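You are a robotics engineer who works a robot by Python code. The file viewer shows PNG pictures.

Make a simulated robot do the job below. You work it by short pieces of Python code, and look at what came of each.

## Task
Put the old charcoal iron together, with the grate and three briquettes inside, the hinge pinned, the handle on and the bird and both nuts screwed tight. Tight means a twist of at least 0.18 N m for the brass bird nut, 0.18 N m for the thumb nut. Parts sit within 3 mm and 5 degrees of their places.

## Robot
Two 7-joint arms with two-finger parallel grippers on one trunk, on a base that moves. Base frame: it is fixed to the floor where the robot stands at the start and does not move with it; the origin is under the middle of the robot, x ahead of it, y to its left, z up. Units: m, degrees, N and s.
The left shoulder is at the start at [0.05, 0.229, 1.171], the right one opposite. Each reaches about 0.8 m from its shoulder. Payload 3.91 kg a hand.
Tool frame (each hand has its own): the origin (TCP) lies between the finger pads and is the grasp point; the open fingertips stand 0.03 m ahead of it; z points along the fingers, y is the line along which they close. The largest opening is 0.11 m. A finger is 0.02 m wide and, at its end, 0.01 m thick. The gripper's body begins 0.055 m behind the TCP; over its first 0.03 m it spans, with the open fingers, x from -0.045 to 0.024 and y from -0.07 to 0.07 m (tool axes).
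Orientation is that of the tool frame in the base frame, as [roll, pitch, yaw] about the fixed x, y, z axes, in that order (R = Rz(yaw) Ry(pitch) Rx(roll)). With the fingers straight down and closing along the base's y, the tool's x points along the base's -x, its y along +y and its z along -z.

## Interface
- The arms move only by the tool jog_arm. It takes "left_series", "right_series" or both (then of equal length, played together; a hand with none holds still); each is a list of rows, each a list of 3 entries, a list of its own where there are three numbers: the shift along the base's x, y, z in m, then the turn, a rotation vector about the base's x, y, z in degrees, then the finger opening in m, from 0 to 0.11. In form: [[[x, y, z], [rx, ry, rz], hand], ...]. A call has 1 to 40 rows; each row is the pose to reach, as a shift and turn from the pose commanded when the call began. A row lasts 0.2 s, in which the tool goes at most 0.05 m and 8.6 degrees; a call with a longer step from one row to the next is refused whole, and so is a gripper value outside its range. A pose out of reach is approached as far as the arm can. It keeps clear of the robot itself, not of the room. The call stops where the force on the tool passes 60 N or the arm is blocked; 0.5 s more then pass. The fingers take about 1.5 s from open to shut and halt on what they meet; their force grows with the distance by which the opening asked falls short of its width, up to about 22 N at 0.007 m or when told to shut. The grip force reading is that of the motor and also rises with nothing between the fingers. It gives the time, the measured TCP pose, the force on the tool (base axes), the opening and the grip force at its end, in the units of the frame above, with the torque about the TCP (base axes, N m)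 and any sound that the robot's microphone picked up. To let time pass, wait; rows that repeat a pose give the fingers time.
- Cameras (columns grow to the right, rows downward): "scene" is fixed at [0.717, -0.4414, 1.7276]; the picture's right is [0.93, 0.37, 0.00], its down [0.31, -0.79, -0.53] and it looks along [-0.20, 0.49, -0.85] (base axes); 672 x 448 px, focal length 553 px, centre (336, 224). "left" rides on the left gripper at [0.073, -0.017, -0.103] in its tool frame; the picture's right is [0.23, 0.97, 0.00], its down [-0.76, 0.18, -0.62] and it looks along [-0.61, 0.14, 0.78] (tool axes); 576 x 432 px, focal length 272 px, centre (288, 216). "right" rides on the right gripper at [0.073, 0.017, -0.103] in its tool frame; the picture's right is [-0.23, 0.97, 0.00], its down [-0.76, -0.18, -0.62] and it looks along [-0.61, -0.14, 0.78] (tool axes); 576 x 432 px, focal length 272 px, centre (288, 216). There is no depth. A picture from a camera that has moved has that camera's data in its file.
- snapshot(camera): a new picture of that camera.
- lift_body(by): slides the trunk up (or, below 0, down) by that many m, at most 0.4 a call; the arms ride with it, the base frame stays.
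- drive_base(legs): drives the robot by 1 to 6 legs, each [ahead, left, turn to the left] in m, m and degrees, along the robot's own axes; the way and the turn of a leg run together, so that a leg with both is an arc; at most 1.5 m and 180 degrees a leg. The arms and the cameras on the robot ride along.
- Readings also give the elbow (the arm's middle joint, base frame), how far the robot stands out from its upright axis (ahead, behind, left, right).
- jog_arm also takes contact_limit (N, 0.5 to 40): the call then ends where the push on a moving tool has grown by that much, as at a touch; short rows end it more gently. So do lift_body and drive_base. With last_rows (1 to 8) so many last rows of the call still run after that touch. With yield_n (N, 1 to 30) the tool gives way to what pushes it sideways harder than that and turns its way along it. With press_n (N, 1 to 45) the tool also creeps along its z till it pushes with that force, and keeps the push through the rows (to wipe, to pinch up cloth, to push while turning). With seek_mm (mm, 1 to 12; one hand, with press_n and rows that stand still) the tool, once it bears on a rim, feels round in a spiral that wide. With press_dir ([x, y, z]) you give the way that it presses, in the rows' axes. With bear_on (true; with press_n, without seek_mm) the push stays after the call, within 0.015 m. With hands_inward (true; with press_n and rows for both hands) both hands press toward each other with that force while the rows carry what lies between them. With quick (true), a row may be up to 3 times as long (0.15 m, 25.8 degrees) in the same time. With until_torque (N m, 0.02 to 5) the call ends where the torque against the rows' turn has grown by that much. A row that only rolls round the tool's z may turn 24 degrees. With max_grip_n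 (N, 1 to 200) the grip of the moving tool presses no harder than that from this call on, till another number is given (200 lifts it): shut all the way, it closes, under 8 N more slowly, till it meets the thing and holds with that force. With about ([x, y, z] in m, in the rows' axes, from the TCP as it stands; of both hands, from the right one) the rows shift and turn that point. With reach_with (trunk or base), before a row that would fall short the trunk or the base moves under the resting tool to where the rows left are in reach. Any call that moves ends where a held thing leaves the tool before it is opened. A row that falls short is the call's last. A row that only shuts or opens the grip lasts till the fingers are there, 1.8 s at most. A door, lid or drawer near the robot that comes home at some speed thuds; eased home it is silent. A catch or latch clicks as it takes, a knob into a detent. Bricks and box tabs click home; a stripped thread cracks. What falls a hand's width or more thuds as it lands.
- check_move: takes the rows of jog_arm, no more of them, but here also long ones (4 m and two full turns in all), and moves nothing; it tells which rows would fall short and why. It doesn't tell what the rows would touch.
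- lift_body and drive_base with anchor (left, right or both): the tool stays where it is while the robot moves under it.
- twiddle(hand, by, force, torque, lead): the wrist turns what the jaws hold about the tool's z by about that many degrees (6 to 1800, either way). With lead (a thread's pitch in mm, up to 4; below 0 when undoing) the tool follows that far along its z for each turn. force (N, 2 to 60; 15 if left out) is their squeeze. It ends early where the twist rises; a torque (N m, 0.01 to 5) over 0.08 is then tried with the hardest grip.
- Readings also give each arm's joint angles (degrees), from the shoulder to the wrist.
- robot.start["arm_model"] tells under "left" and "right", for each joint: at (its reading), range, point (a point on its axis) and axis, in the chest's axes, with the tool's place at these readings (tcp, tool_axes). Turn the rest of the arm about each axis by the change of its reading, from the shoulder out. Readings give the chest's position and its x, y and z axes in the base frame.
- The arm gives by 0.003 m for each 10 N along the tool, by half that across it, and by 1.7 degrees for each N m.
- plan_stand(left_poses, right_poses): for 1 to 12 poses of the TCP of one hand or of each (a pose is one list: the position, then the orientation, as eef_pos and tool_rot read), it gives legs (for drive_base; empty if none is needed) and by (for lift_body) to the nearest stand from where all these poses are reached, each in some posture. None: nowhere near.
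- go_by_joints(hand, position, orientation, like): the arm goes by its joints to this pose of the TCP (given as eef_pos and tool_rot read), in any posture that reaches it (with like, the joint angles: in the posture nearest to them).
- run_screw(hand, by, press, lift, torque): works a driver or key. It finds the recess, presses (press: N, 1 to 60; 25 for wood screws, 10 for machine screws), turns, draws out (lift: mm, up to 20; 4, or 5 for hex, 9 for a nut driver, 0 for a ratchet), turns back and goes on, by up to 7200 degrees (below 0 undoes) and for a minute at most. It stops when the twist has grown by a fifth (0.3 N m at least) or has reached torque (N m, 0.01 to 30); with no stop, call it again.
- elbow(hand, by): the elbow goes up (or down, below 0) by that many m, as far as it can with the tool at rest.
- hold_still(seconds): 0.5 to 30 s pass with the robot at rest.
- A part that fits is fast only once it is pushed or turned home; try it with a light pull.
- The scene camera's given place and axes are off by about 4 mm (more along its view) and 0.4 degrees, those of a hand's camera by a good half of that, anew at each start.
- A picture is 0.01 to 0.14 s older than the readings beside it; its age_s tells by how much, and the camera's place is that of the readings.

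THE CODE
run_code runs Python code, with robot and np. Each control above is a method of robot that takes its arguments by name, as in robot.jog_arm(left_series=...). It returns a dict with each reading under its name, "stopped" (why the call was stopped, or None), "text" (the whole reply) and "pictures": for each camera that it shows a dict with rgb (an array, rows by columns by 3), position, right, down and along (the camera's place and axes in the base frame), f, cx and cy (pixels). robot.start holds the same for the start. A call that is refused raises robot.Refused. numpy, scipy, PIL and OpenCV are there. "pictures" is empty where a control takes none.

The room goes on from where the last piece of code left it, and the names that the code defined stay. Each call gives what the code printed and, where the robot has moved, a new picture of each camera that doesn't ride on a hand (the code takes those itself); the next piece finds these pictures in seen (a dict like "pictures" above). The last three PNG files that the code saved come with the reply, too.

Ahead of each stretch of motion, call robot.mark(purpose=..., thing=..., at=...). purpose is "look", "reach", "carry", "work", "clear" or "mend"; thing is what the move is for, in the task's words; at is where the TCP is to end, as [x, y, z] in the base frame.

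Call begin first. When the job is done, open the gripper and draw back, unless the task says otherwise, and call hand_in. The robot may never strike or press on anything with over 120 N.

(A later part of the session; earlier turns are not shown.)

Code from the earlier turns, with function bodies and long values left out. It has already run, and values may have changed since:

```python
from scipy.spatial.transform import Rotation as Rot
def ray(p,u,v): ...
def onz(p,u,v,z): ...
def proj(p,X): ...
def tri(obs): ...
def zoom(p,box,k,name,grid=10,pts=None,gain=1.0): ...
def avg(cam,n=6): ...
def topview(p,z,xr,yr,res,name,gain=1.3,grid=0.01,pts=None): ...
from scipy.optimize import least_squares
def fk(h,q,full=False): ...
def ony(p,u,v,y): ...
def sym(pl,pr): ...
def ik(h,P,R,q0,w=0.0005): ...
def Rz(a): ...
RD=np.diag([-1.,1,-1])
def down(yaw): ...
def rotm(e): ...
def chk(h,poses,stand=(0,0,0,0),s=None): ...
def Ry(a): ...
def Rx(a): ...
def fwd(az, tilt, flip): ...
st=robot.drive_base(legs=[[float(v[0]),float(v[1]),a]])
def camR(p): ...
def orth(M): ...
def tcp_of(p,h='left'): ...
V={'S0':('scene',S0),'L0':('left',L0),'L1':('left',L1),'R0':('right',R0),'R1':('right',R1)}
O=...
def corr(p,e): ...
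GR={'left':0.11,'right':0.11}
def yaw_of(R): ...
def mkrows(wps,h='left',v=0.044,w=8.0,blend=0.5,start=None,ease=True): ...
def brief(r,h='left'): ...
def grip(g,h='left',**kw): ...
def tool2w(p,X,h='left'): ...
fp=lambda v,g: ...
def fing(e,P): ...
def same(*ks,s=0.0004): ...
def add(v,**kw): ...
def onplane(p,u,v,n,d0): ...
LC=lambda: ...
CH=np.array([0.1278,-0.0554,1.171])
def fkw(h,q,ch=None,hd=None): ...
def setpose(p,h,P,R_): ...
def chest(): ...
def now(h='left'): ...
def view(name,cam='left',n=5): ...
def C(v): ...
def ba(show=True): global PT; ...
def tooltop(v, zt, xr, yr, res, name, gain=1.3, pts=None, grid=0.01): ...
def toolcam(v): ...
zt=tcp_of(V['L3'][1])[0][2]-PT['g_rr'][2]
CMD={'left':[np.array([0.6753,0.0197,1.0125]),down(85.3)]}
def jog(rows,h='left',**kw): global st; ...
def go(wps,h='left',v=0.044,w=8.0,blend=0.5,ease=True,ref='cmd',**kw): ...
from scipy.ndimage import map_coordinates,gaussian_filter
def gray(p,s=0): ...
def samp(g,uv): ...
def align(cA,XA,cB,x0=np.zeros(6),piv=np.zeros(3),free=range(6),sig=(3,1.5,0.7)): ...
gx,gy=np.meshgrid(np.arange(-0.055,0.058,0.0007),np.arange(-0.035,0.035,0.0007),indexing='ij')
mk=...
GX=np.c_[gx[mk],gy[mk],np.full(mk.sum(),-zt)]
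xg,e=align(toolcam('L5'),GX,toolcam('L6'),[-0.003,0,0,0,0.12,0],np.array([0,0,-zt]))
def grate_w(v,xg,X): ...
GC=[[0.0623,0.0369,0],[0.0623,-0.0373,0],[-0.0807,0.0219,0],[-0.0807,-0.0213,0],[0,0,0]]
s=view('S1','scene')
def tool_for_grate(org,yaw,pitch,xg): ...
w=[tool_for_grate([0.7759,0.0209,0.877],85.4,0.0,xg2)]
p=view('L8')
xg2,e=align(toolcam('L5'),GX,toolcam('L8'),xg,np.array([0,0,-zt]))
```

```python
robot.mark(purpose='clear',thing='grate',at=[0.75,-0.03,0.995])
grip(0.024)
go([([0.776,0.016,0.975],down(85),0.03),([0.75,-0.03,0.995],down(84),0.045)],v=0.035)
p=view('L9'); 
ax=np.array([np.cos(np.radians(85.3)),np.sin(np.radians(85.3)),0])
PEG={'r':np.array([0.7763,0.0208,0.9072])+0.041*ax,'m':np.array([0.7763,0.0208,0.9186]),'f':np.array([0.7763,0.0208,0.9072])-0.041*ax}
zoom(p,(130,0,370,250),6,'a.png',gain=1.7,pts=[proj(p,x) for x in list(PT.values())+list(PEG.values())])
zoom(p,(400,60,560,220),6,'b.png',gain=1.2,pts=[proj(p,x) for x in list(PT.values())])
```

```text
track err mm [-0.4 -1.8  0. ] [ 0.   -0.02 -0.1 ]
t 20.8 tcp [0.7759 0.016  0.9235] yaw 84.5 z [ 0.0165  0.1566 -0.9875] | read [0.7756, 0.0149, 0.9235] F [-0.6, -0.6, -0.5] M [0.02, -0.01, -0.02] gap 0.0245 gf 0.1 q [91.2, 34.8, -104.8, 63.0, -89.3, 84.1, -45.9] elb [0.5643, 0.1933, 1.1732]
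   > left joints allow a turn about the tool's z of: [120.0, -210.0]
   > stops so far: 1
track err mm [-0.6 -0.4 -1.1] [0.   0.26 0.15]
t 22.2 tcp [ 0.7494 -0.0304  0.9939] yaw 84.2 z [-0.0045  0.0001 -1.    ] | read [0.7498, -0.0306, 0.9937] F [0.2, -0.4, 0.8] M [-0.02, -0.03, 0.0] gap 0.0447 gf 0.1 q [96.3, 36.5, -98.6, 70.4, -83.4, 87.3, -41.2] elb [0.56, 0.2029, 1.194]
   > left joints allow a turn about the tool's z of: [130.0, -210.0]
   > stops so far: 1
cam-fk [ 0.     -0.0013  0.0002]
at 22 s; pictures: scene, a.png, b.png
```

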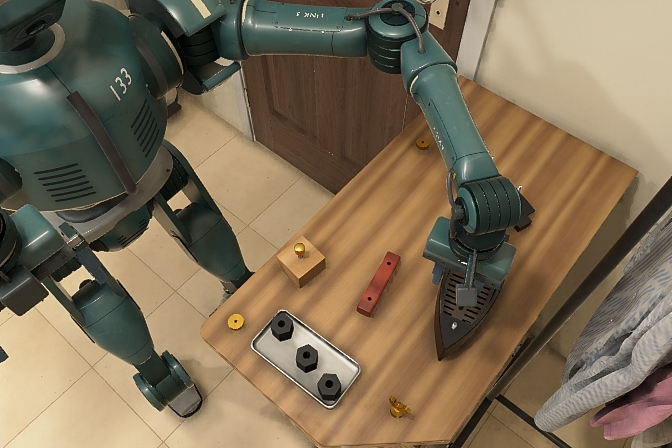

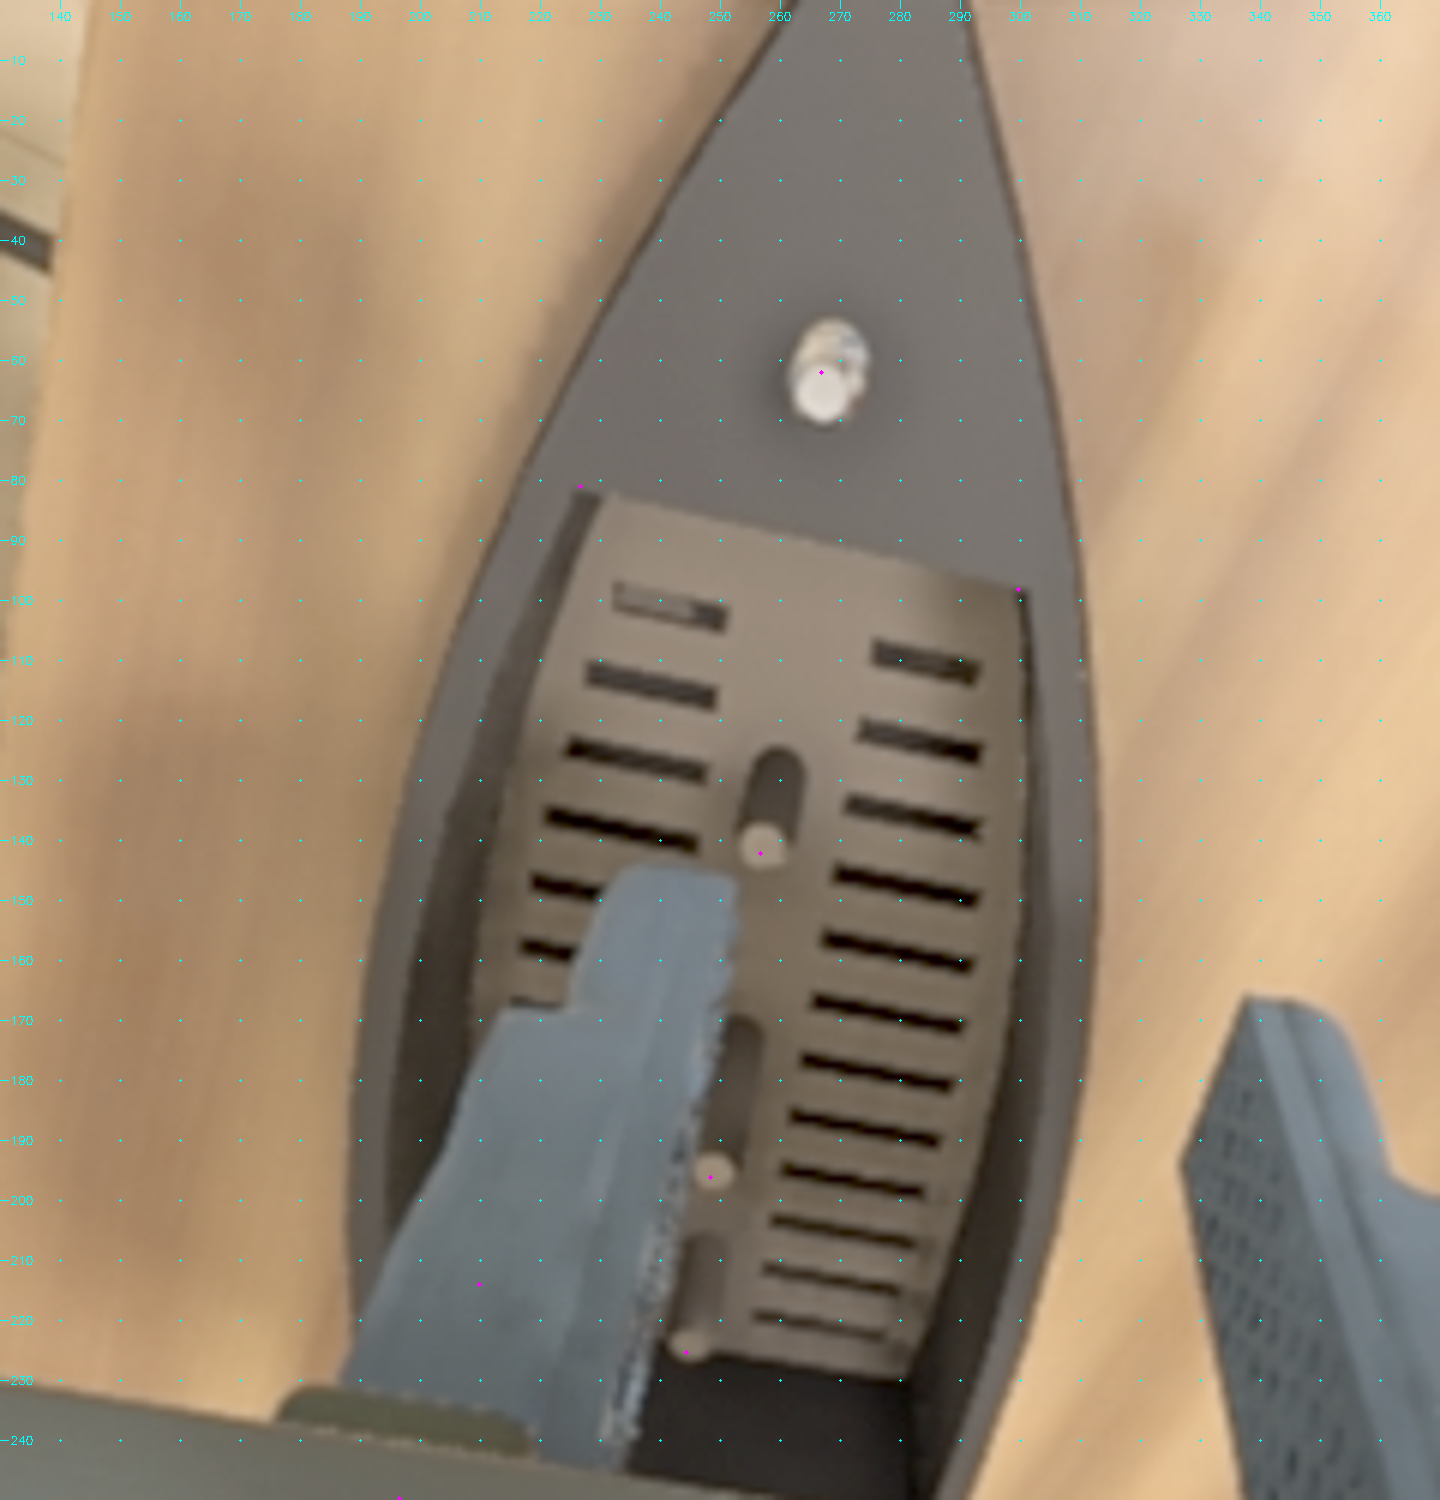

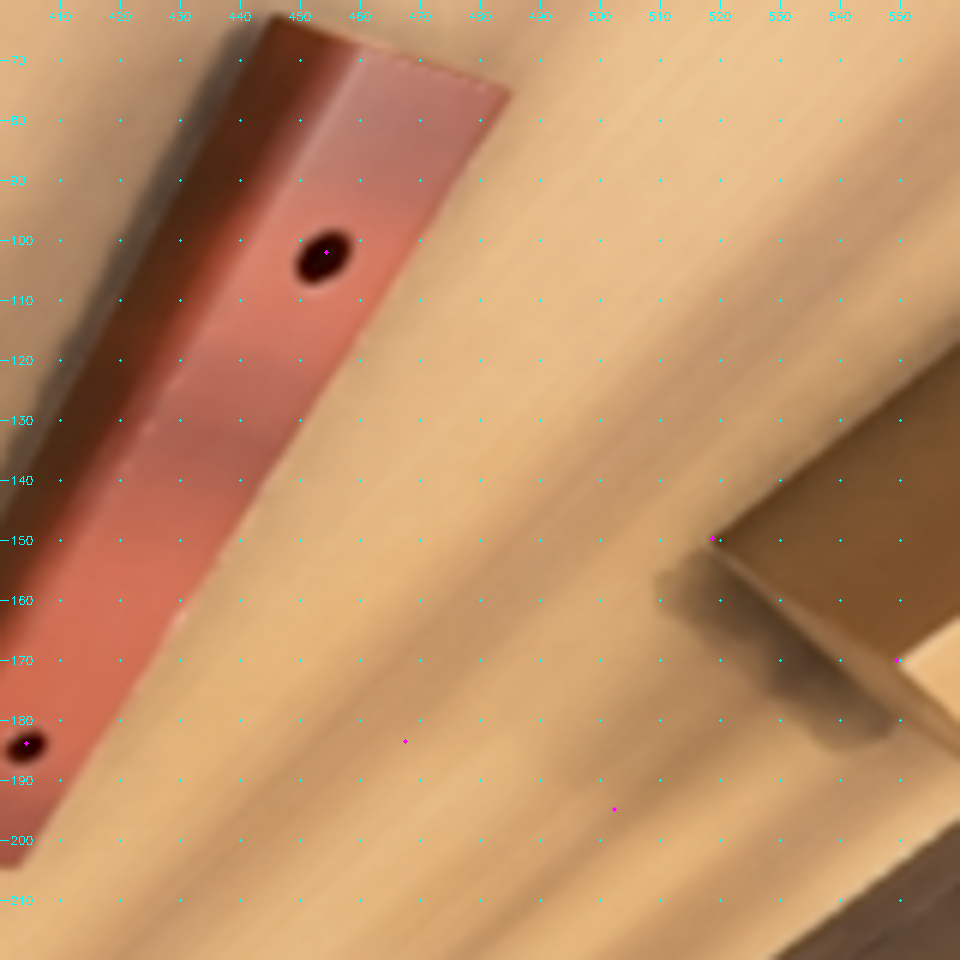

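```python
from scipy import ndimage as ndi
def blob(p,uv,r=10,dark=True):
    u,v=uv;g=gray(p);k=6
    xs=np.arange(u-r,u+r,1/k);ys=np.arange(v-r,v+r,1/k);U,W=np.meshgrid(xs,ys)
    a=samp(g,np.c_[U.ravel(),W.ravel()]).reshape(U.shape)
    if not dark:a=-a
    rr=np.hypot(U-u,W-v);inn=rr<2.5; lo=a[inn].min();hi=np.median(a[(rr>r*0.8)&(rr<r)])
    lab,_=ndi.label(a<(lo+hi)/2); i=np.argmin(np.where(inn,a,1e9));m=lab==lab.ravel()[i]
    return (round(U[m].mean(),2),round(W[m].mean(),2)),round(2*np.sqrt(m.sum()/np.pi)/k,1)
for v,ks in dict(L5=['h1','h2'],L6=['h2'],L7=['h2'],L8=['h2'],L9=['h1','h2']).items():
    for k in ks:
        uv,d=blob(C(v),proj(C(v),PT[k]),11);print(v,k,uv,d,proj(C(v),PT[k]));add(v,**{k:uv})
add('L9',ifr=(226.1,81.5),ifl=(301.2,98.4),studtop=(266.9,65.5),blk3b=(517.8,150.2),blk3=(549.7,170.5),gp_f=(257,140.8),gp_m=(249,195),gp_r=(245,224.1))
add('L8',ifl=(444.5,16.3));add('L7',ifl=(428.7,3.7))
O['studtop']['L1']=(276.9,212.8);O['studtop']['S0']=(455.3,323.1);O['studtop']['R1']=(555.7,209.3)
robot.mark(purpose='reach',thing='briquette',at=[0.6198,-0.2197,0.910])
go([([0.6198,-0.2197,0.985],down(78.3),0.043),([0.6198,-0.2197,0.945],None,0.043)])
p=view('L10');zoom(p,(0,0,576,290),3,'a.png',grid=20,gain=1.4,pts=[proj(p,x) for x in PT.values()])
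topview(p,0.8973,(0.485,0.65),(-0.25,-0.13),0.000125,'c.png',gain=1.5,pts=[PT['b1'],PT['b2'],PT['b3']])
s=view('S2','scene');zoom(s,(435,235,515,335),12,'b.png',gain=1.8,grid=5,pts=[proj(s,x) for x in PEG.values()])
```

```text
L5 h1 (np.float64(549.55), np.float64(36.86)) 11.3 [549.9333  36.8141]
L5 h2 (np.float64(468.42), np.float64(145.88)) 7.4 [468.4821 145.816 ]
L6 h2 (np.float64(479.97), np.float64(156.1)) 7.9 [478.6007 155.6046]
L7 h2 (np.float64(515.04), np.float64(168.07)) 8.6 [514.8385 167.7211]
L8 h2 (np.float64(525.73), np.float64(180.02)) 8.8 [525.6695 179.0702]
L9 h1 (np.float64(453.94), np.float64(102.91)) 8.4 [454.3623 102.1576]
L9 h2 (np.float64(404.43), np.float64(184.64)) 5.6 [404.3496 183.8968]
track err mm [-1.8 -2.7 -0.3] [-0.09 -0.1   0.05]
t 24.3 tcp [ 0.618  -0.2224  0.9447] yaw 78.4 z [ 0.0017 -0.0016 -1.    ] | read [0.6178, -0.2231, 0.9455] F [0.1, -0.6, -0.1] M [0.02, -0.01, 0.01] gap 0.0447 gf 0.0 q [92.3, 11.8, -100.0, 73.6, -85.2, 81.4, -19.1] elb [0.5574, 0.0697, 1.1742]
   > left joints allow a turn about the tool's z of: [150.0, -190.0]
   > stops so far: 1
cam-fk [ 0.0009 -0.0006 -0.0002]
at 24 s; pictures: scene, a.png, c.png, b.png
```

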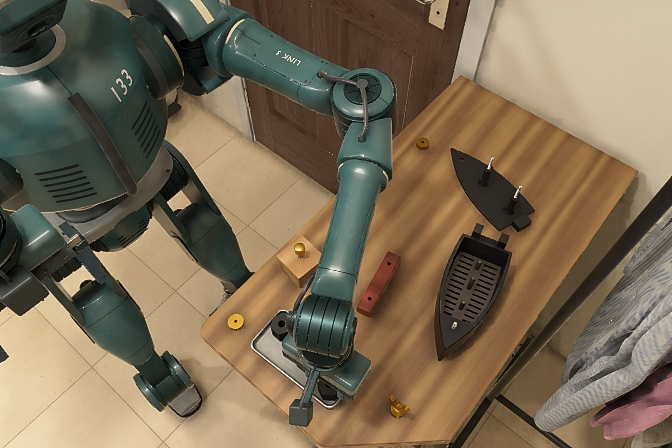

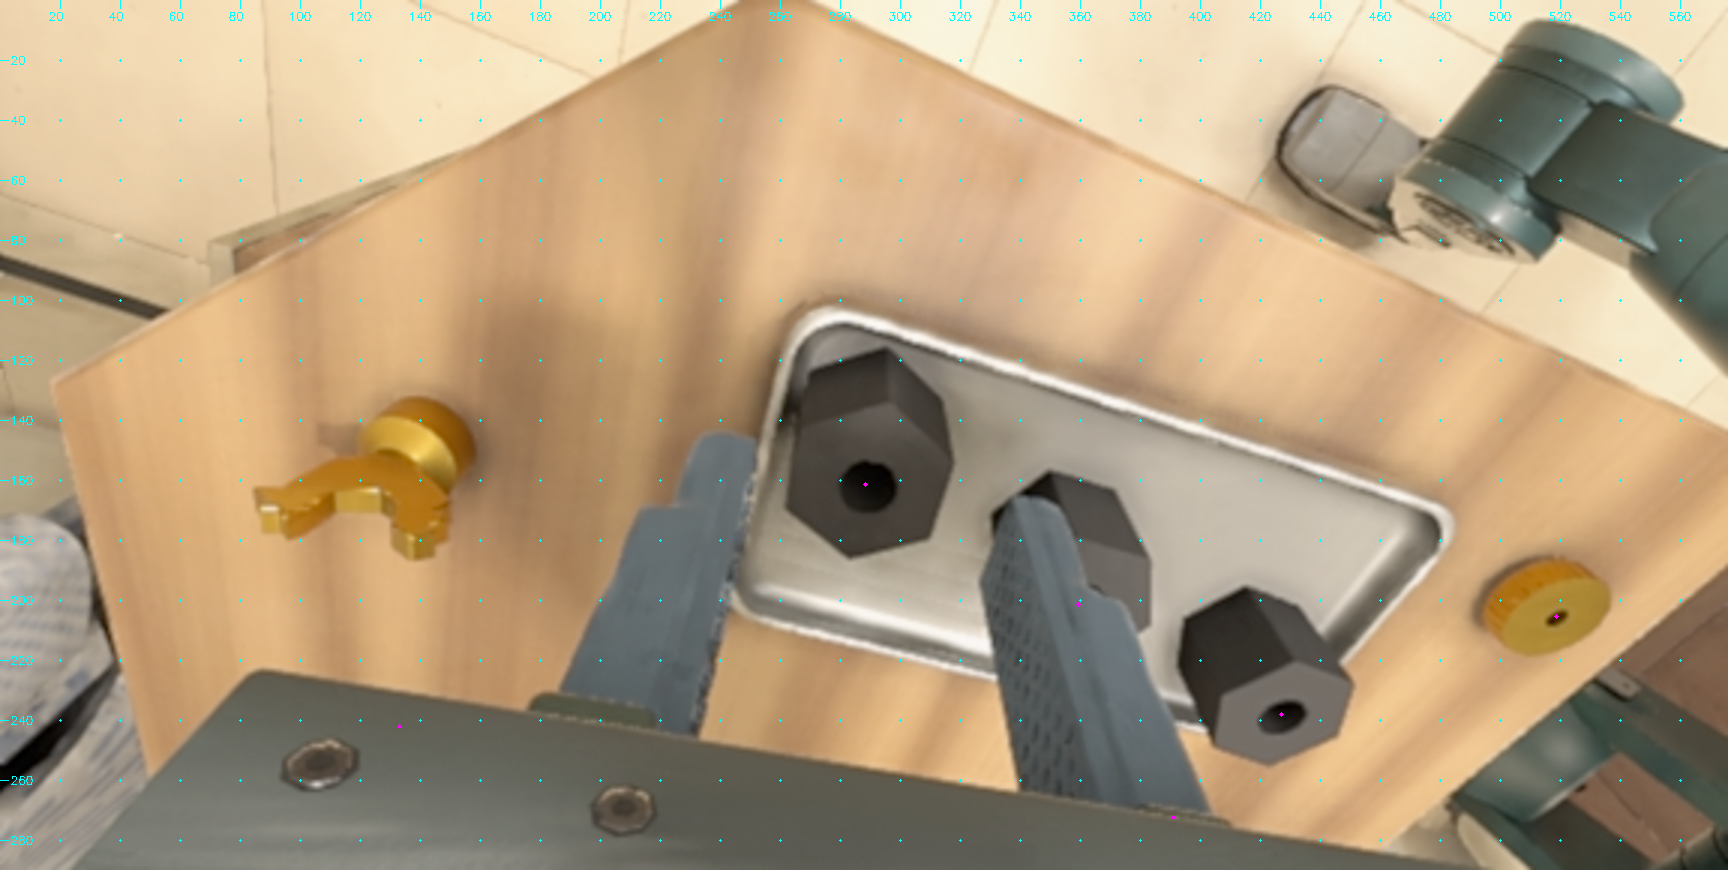

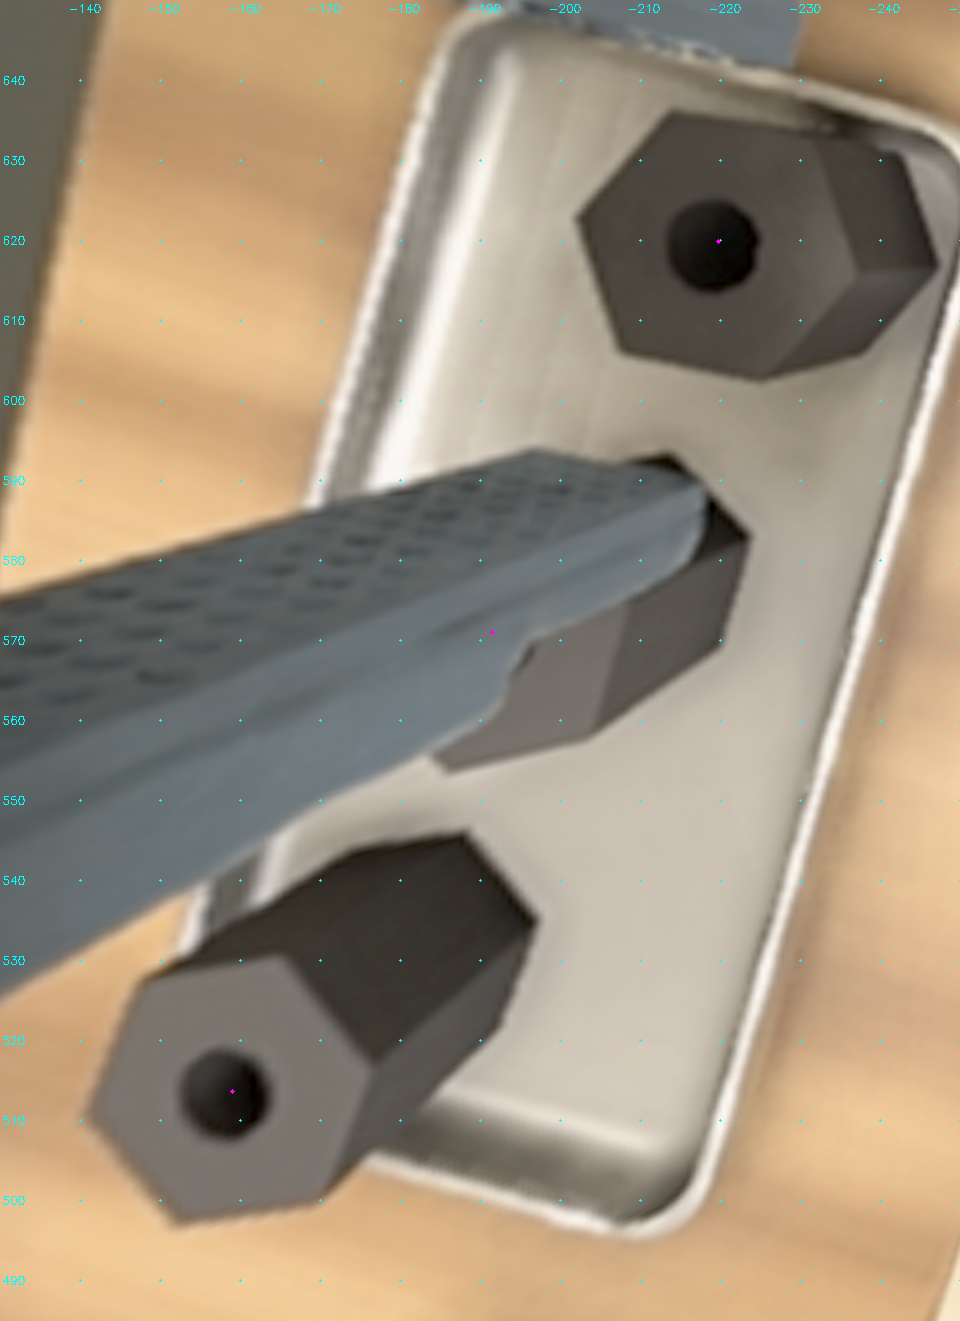

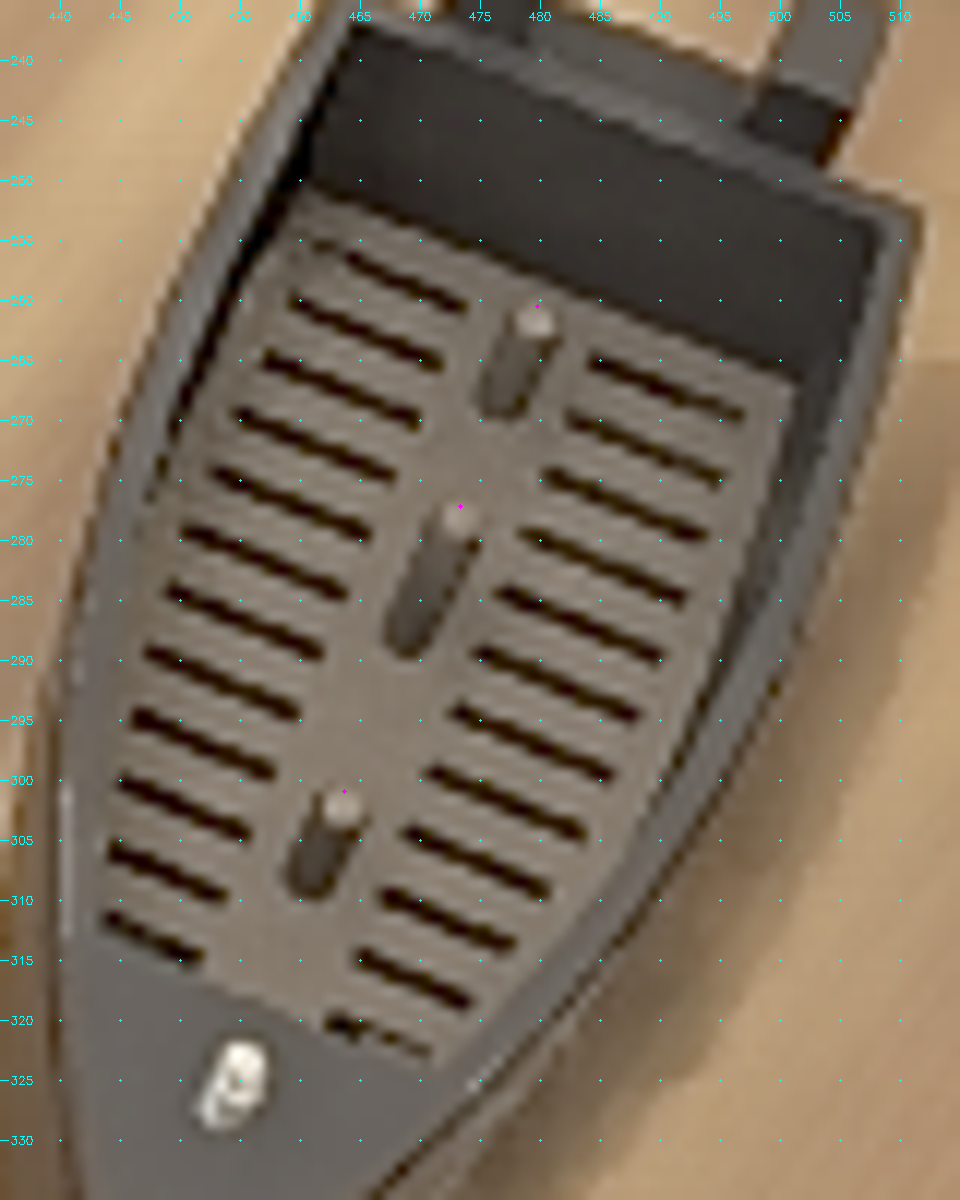

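```python
def addblob(v,ks,r=14):
    for k in ks:
        uv,d=blob(C(v),proj(C(v),PT[k]),r);print(v,k,np.array(uv),d,proj(C(v),PT[k]));add(v,**{k:uv})
add('L10',b3=tuple(proj(C('L10'),[0.6194,-0.2190,0.8973])),b1=tuple(proj(C('L10'),[0.5134,-0.1582,0.8973])));addblob('L10',['nutR'],7)
import time;t0=time.time();ba(show=['b1','b2','b3','if','ir','stud','h','nut']);print(time.time()-t0)
for k,uv,z in [('f',(463.5,302.2),0.9071),('m',(473.3,278),0.9185),('r',(479.5,261.7),0.9071)]:
    print(k,onz(C('L9'),*O['gp_'+k]['L9'],z),onz(C('S2'),*uv,z))
```

```text
L10 nutR [518.98 206.18] 5.2 [518.7375 205.3519]
scene [ 0.0026 -0.0027  0.0036 -0.0012  0.0015  0.0069] +- [0.0019 0.0018 0.0013 0.0018 0.002  0.0012]
left [-0.0012 -0.0001  0.0002 -0.0011 -0.003  -0.0009] +- [0.0002 0.0005 0.0007 0.0014 0.0009 0.0009]
right [-0.0014 -0.0003  0.0017 -0.0049 -0.0031  0.0001] +- [0.0009 0.0012 0.0011 0.0022 0.0018 0.0014]
fing [-0.0005  0.0007 -0.0001 -0.     -0.      0.    ] +- [0.0001 0.0002 0.0006 1.     1.     1.    ]
nutR [ 0.4359 -0.1738  0.8731] {'S0': [-0.2, 0.2], 'R0': [-0.0, 0.0], 'R1': [0.2, -0.0], 'L10': [-0.0, -0.0]}
nutL [0.6122 0.3056 0.8731] {'S0': [0.0, 0.0], 'L0': [0.0, -0.0]}
b1 [ 0.5137 -0.1587  0.8976] {'S0': [-0.1, -0.0], 'R0': [-0.0, -0.1], 'R1': [0.3, 0.2], 'L10': [0.0, -0.0]}
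b2 [ 0.5709 -0.1912  0.8978] {'S0': [0.1, 0.1], 'R0': [0.1, 0.0], 'R1': [-0.1, -0.0], 'L1': [0.0, -0.1]}
b3 [ 0.6196 -0.2194  0.8978] {'S0': [-0.1, -0.1], 'R0': [0.0, -0.1], 'L1': [-0.0, -0.0], 'L10': [-0.1, -0.0]}
h1 [ 0.6277 -0.0595  0.882 ] {'S0': [-0.0, -0.1], 'R0': [-0.1, -0.1], 'L0': [0.1, -0.0], 'L1': [0.2, 0.1], 'R1': [-0.0, 0.2], 'L5': [-0.0, 0.0], 'L9': [0.1, -0.1]}
h2 [0.6368 0.0147 0.8823] {'S0': [-0.1, -0.1], 'R0': [0.1, -0.1], 'L1': [0.1, 0.1], 'L5': [0.1, 0.1], 'L6': [-0.2, -0.0], 'L7': [0.3, 0.1], 'L8': [-0.2, -0.1], 'L9': [-0.1, -0.1]}
ifl [ 0.7469 -0.0596  0.9261] {'S0': [0.0, 0.1], 'L1': [-0.8, -0.1], 'R1': [-0.2, -0.7], 'L9': [-0.1, 0.1], 'L8': [0.1, 0.0], 'L7': [-0.2, 0.0]}
ifr [ 0.7912 -0.0631  0.9254] {'S0': [0.2, 0.0], 'L1': [-0.2, 0.3], 'L9': [0.1, 0.1]}
studtop [ 0.7678 -0.0773  0.9418] {'S0': [0.0, 0.1], 'L1': [0.6, -0.9], 'R1': [0.6, 0.4], 'L9': [0.0, -0.2]}
irr [0.8193 0.0803 0.9255] {'L4': [-0.1, 0.1], 'S0': [-0.1, 0.0]}
irl [0.7433 0.0861 0.9257] {'L4': [0.1, -0.0], 'S0': [0.2, 0.0]}
2.214317798614502
f [ 0.7727 -0.0214  0.9071] [ 0.773  -0.0219  0.9071]
m [0.7758 0.0192 0.9185] [0.7764 0.0197 0.9185]
r [0.7791 0.0597 0.9071] [0.7795 0.0596 0.9071]
at 24 s; pictures: none, as the robot has not moved
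```

```python
PEG={'f':np.array([0.7728,-0.0217,0.9073]),'m':np.array([0.7760,0.0192,0.9187]),'r':np.array([0.7792,0.0598,0.9073])}
def jog(rows,h='left',**kw):
    global st
    st=robot.jog_arm(**{h+'_series':rows},**kw); GR[h]=rows[-1][2]; P,R_=now(h)
    if st['stopped'] and "row's line" in st['text'] and h in CMD and 'press_n' not in kw:
        X=np.vstack([np.zeros(6)]+[np.r_[r[0],r[1]] for r in rows]);t=np.linspace(0,len(rows),2000)
        Y=np.array([np.interp(t,np.arange(len(X)),X[:,i]) for i in range(6)]).T
        y=Y[np.argmin(np.linalg.norm(Y[:,:3]+CMD[h][0]-P,axis=1))]
        CMD[h]=[CMD[h][0]+y[:3],Rot.from_rotvec(y[3:],degrees=True).as_matrix()@CMD[h][1]]
    elif st['stopped'] or any(k in kw for k in ('press_n','yield_n','about')) or h not in CMD: CMD[h]=list(now(h))
    else:
        CMD[h]=[CMD[h][0]+rows[-1][0],Rot.from_rotvec(rows[-1][1],degrees=True).as_matrix()@CMD[h][1]]
    print('track err mm',((P-CMD[h][0])*1000).round(1),Rot.from_matrix(R_@CMD[h][1].T).as_rotvec(degrees=True).round(2))
    brief(st,h); return st
def brief(r,h='left'):
    P,R=now(h)
    print('  t',r['t'],'tcp',P,'yaw %.1f'%yaw_of(R),'z',R[:,2],'| read',r[h+'_eef_pos'],'F',r[h+'_force'],'M',r[h+'_moment'],'gap',r[h+'_finger_gap'],'gf',r[h+'_gripper_force'],'q',r[h+'_joint angles'])
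    for l in r['text'].split('\n'):
        if not l.startswith(('t:','left_','right_','trunk','robot x','stands','chest','stops so','left joints allow')): print('   >',l)
    if np.linalg.norm(np.array(r['chest position'])-CH)>0.0018: print('   CHEST',r['chest position'])
CMD['left'][0]=CMD['left'][0]+[-0.0006,-0.0015,0]
robot.mark(purpose='reach',thing='briquette',at=[0.6195,-0.2192,0.910])
go([([0.6195,-0.2192,0.910],down(78.5),0.043)],v=0.02)
grip(0.0)
p=view('L11');zg=now()[0][2]
robot.mark(purpose='carry',thing='briquette',at=[0.7792,0.0598,0.931])
go([([0.62,-0.219,0.965],down(79),0),([0.73,-0.02,1.01],down(84),0),([0.7792,0.0598,0.995],down(85.3),0),([0.7792,0.0598,0.964],None,0)],v=0.04)
p=view('L12');zoom(p,(160,0,400,260),5,'a.png',gain=1.7,pts=[proj(p,x) for x in list(PT.values())+list(PEG.values())])
tooltop('L12',zg-0.8977,(-0.04,0.03),(-0.035,0.035),0.0001,'b.png',gain=1.8)
```

```text
track err mm [-0.4  1.2 -0.8] [-0.1  -0.13 -0.16]
  t 25.3 tcp [ 0.6191 -0.218   0.9092] yaw 78.3 z [ 0.0024 -0.0017 -1.    ] | read [0.6204, -0.2172, 0.9085] F [0.4, 0.4, -0.1] M [-0.01, -0.02, 0.0] gap 0.0447 gf 0.0 q [89.0, 12.0, -101.7, 73.2, -87.6, 78.2, -19.3]
   CHEST [0.1273, -0.055, 1.1685]
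track err mm [-0.3  1.2 -0.8] [-0.1  -0.13 -0.16]
  t 26.1 tcp [ 0.6192 -0.218   0.9092] yaw 78.3 z [ 0.0024 -0.0017 -1.    ] | read [0.6201, -0.2173, 0.9085] F [-0.2, -0.3, -0.3] M [0.0, 0.0, -0.01] gap 0.0312 gf 21.9 q [89.0, 12.0, -101.7, 73.2, -87.6, 78.2, -19.3]
   CHEST [0.1274, -0.055, 1.1685]
cam-fk [ 0.0008 -0.0008 -0.0007]
track err mm [0.2 1.8 0.7] [ 0.1   0.26 -0.28]
  t 29.0 tcp [0.7794 0.0616 0.9647] yaw 85.0 z [-0.0045  0.0017 -1.    ] | read [0.7814, 0.0598, 0.9643] F [0.0, 0.8, 0.2] M [0.02, 0.05, -0.01] gap 0.0312 gf 22.2 q [93.3, 45.7, -99.1, 67.7, -85.2, 84.9, -52.1]
cam-fk [-0.0006  0.0004  0.0001]
at 29 s; pictures: scene, a.png, b.png
```

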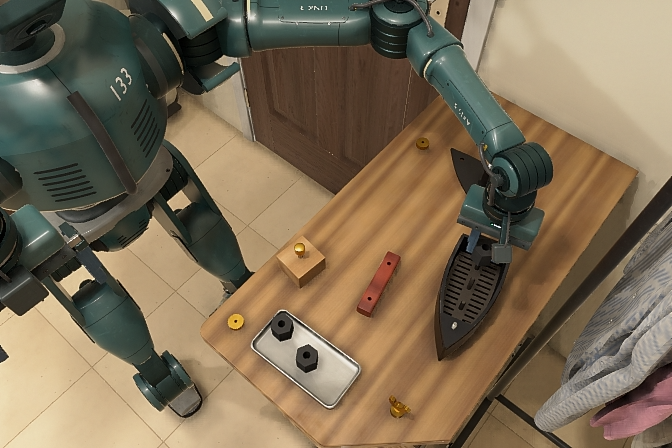

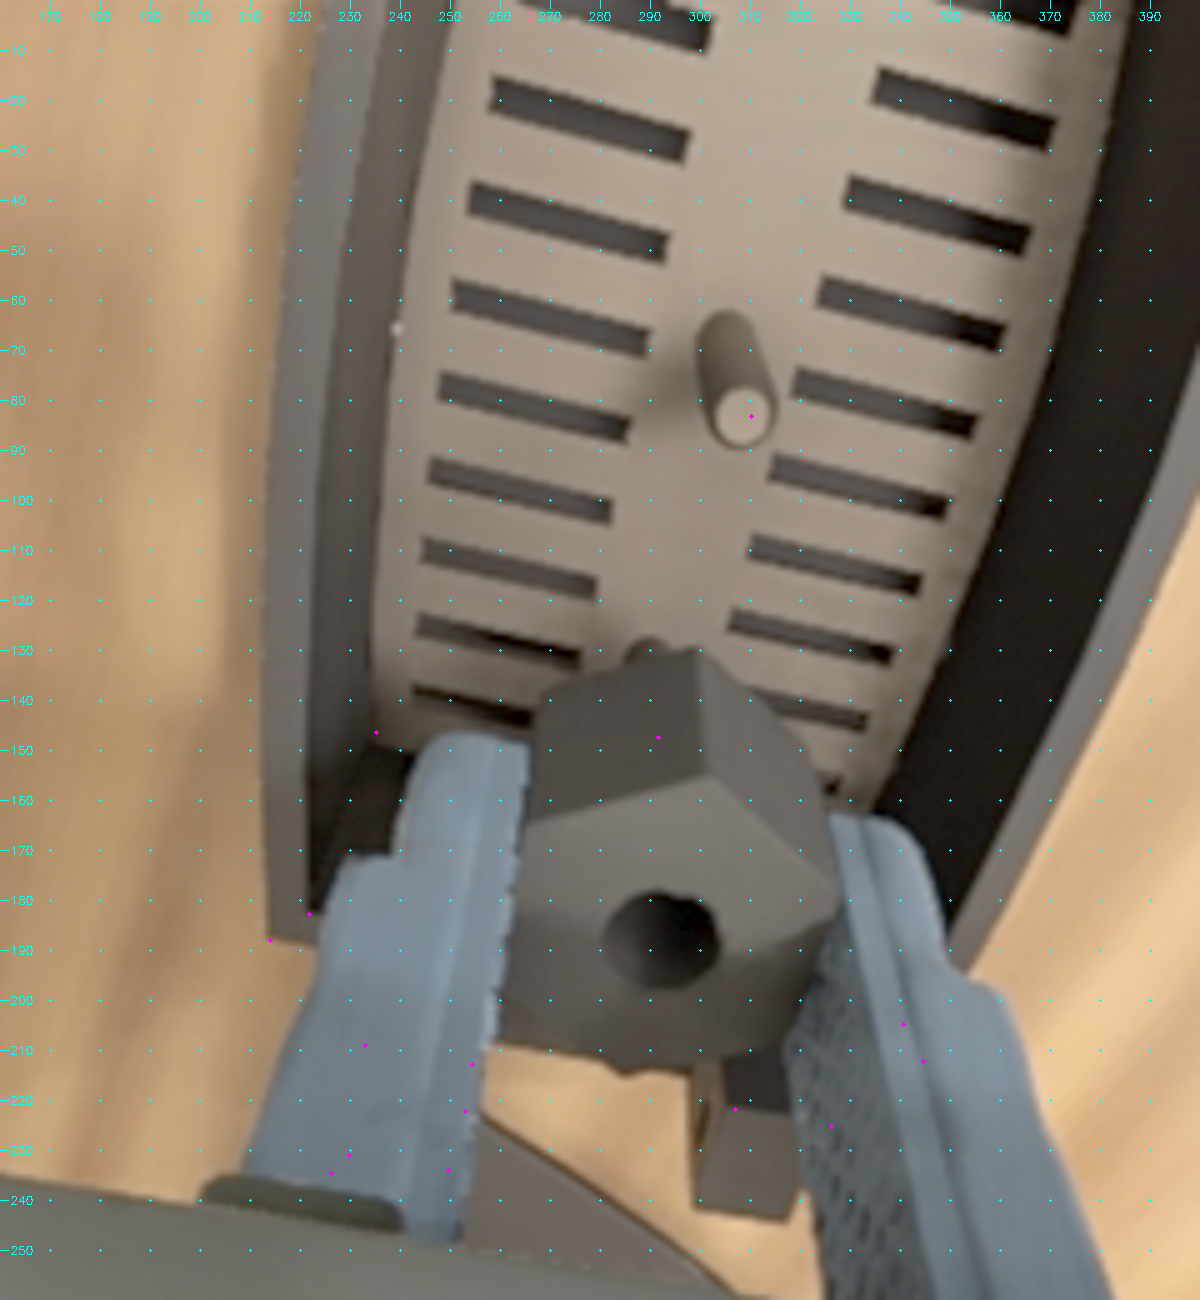

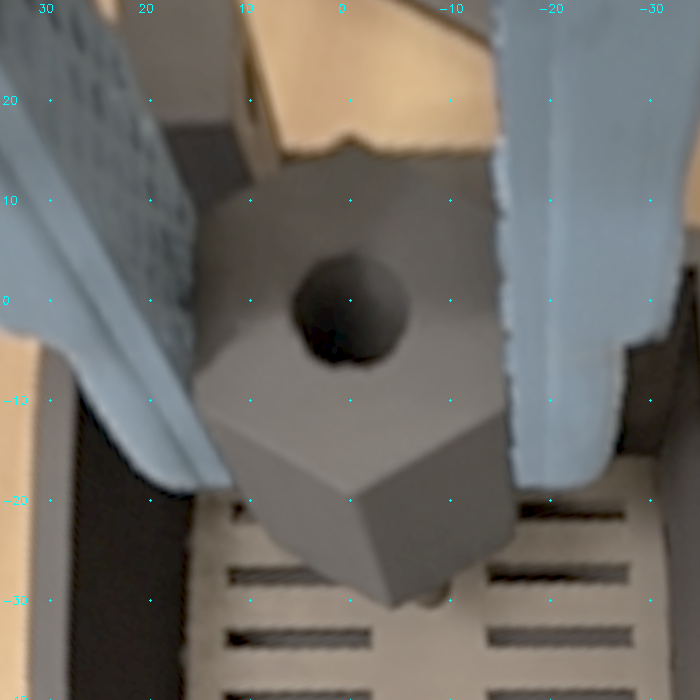

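```python
m=onz(p,308.3,83.1,0.9187);print(m, onplane(toolcam('L12'),299.6,129.8,[1,0,0],-0.0192))
tg=0.5*(m+0.0408*ax+PEG['r'])+0.0012*ax;print(tg)
robot.mark(purpose='carry',thing='briquette',at=[tg[0],tg[1],0.929])
go([([tg[0],tg[1],0.958],down(85.3),0),([tg[0],tg[1],0.924],None,0)],v=0.005,ref='now',contact_limit=4)
p=view('L13');zoom(p,(160,0,400,260),5,'a.png',gain=1.7,pts=[proj(p,x) for x in list(PT.values())+list(PEG.values())])
```

```text
[0.777  0.0193 0.9187] [-0.0192 -0.0001 -0.0432]
[0.7799 0.0611 0.913 ]
track err mm [0.2 0.9 0. ] [-0.2   0.24  0.  ]
  t 31.6 tcp [0.7799 0.0601 0.9271] yaw 85.6 z [ 0.0002 -0.0051 -1.    ] | read [0.7801, 0.0614, 0.9263] F [0.0, 0.8, 0.8] M [0.04, -0.01, 0.03] gap 0.0312 gf 22.5 q [89.3, 45.2, -99.5, 66.9, -86.3, 80.4, -51.7]
   > stopped in row 10 (left hand): the force on the tool changed by as much as was asked; the commanded pose now lies on the row's line, as far along as the tool got
cam-fk [-0.0003 -0.0004 -0.0005]
at 32 s; pictures: scene, a.png
```

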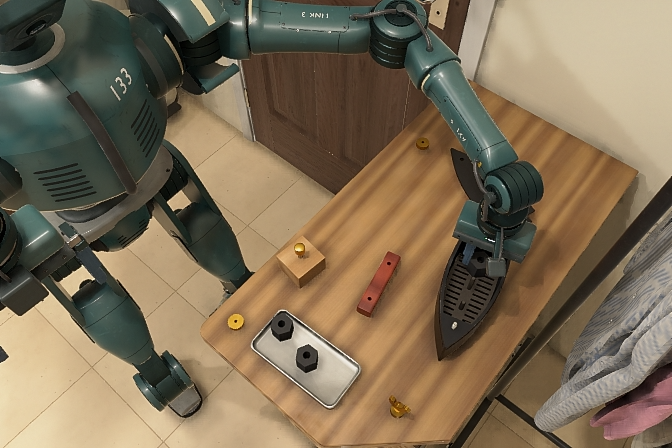

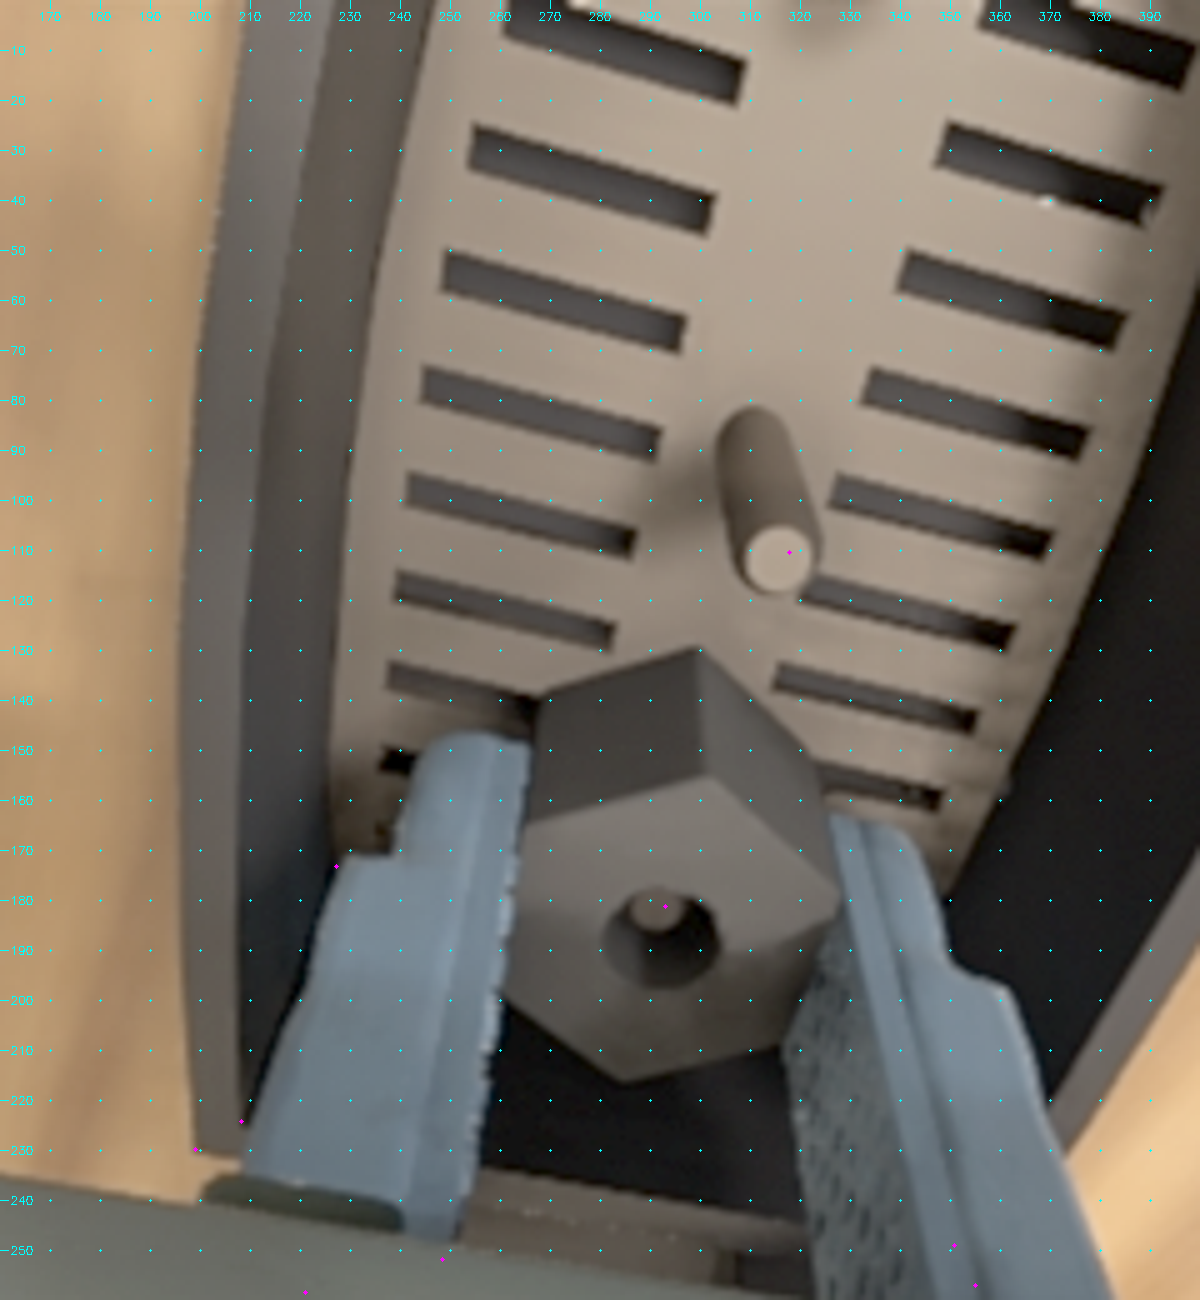

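```python
robot.mark(purpose='clear',thing='briquette',at=[0.779,0.06,0.99])
grip(0.042)
robot.mark(purpose='reach',thing='briquette',at=[0.5709,-0.1912,0.910])
go([([0.779,0.058,0.995],down(86),0.045),([0.5709,-0.1912,0.985],down(103.3),0.045),([0.5709,-0.1912,0.93],None,0.045),([0.5709,-0.1912,0.910],None,0.045)],v=0.04)
p=view('L14');print(onz(p,*blob(p,proj(p,PT['b2']),18)[0],0.8977))
grip(0.0)
zg=now()[0][2]
robot.mark(purpose='carry',thing='briquette',at=[0.7764,0.0194,0.927])
go([([0.571,-0.191,0.965],down(102),0),([0.72,-0.04,1.01],down(88),0),([0.7764,0.0194,1.0],down(85.3),0),([0.7764,0.0194,0.972],None,0)],v=0.04)
p=view('L15');zoom(p,(160,0,400,260),5,'a.png',gain=1.7,pts=[proj(p,x) for x in list(PT.values())+list(PEG.values())])
tooltop('L15',zg-0.8977,(-0.04,0.03),(-0.035,0.035),0.0001,'b.png',gain=1.8)
```

```text
track err mm [0.2 0.9 0. ] [-0.2   0.24  0.  ]
  t 32.1 tcp [0.7799 0.0601 0.9271] yaw 85.6 z [ 0.0002 -0.0051 -1.    ] | read [0.7801, 0.0614, 0.9262] F [0.6, 0.1, 0.0] M [-0.02, -0.03, 0.0] gap 0.042 gf 0.1 q [89.3, 45.2, -99.5, 66.9, -86.3, 80.4, -51.7]
track err mm [-0.8 -0.2  0. ] [-0.07  0.26  0.07]
  t 35.1 tcp [ 0.5701 -0.1914  0.91  ] yaw 103.4 z [-0.0045 -0.0013 -1.    ] | read [0.5705, -0.1921, 0.9113] F [0.1, 0.8, -0.3] M [0.01, -0.01, 0.0] gap 0.0452 gf 0.0 q [88.4, 18.2, -100.7, 89.5, -91.2, 78.7, 16.2]
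cam-fk [-0.0003 -0.0011 -0.0009]
[ 0.5712 -0.1915  0.8977]
track err mm [-1.  -0.3  1.3] [-0.21  0.21 -0.02]
  t 36.4 tcp [ 0.5699 -0.1915  0.9113] yaw 103.3 z [-0.0037 -0.0037 -1.    ] | read [0.5703, -0.19, 0.9107] F [0.8, 0.1, -0.2] M [0.03, 0.0, -0.02] gap 0.0311 gf 21.9 q [88.5, 18.3, -100.6, 89.7, -91.2, 78.7, 16.2]
track err mm [1.1 2.1 2.3] [-0.11 -0.03  0.09]
  t 39.1 tcp [0.7775 0.0215 0.9743] yaw 85.4 z [ 0.0005 -0.002  -1.    ] | read [0.7781, 0.0224, 0.9733] F [0.4, 0.1, 0.2] M [0.02, -0.02, 0.01] gap 0.0311 gf 21.7 q [92.2, 40.7, -95.9, 65.9, -86.6, 86.5, -48.3]
   CHEST [0.1275, -0.0549, 1.1735]
cam-fk [ 0.0013 -0.0012 -0.0014]
at 39 s; pictures: scene, a.png, b.png
```

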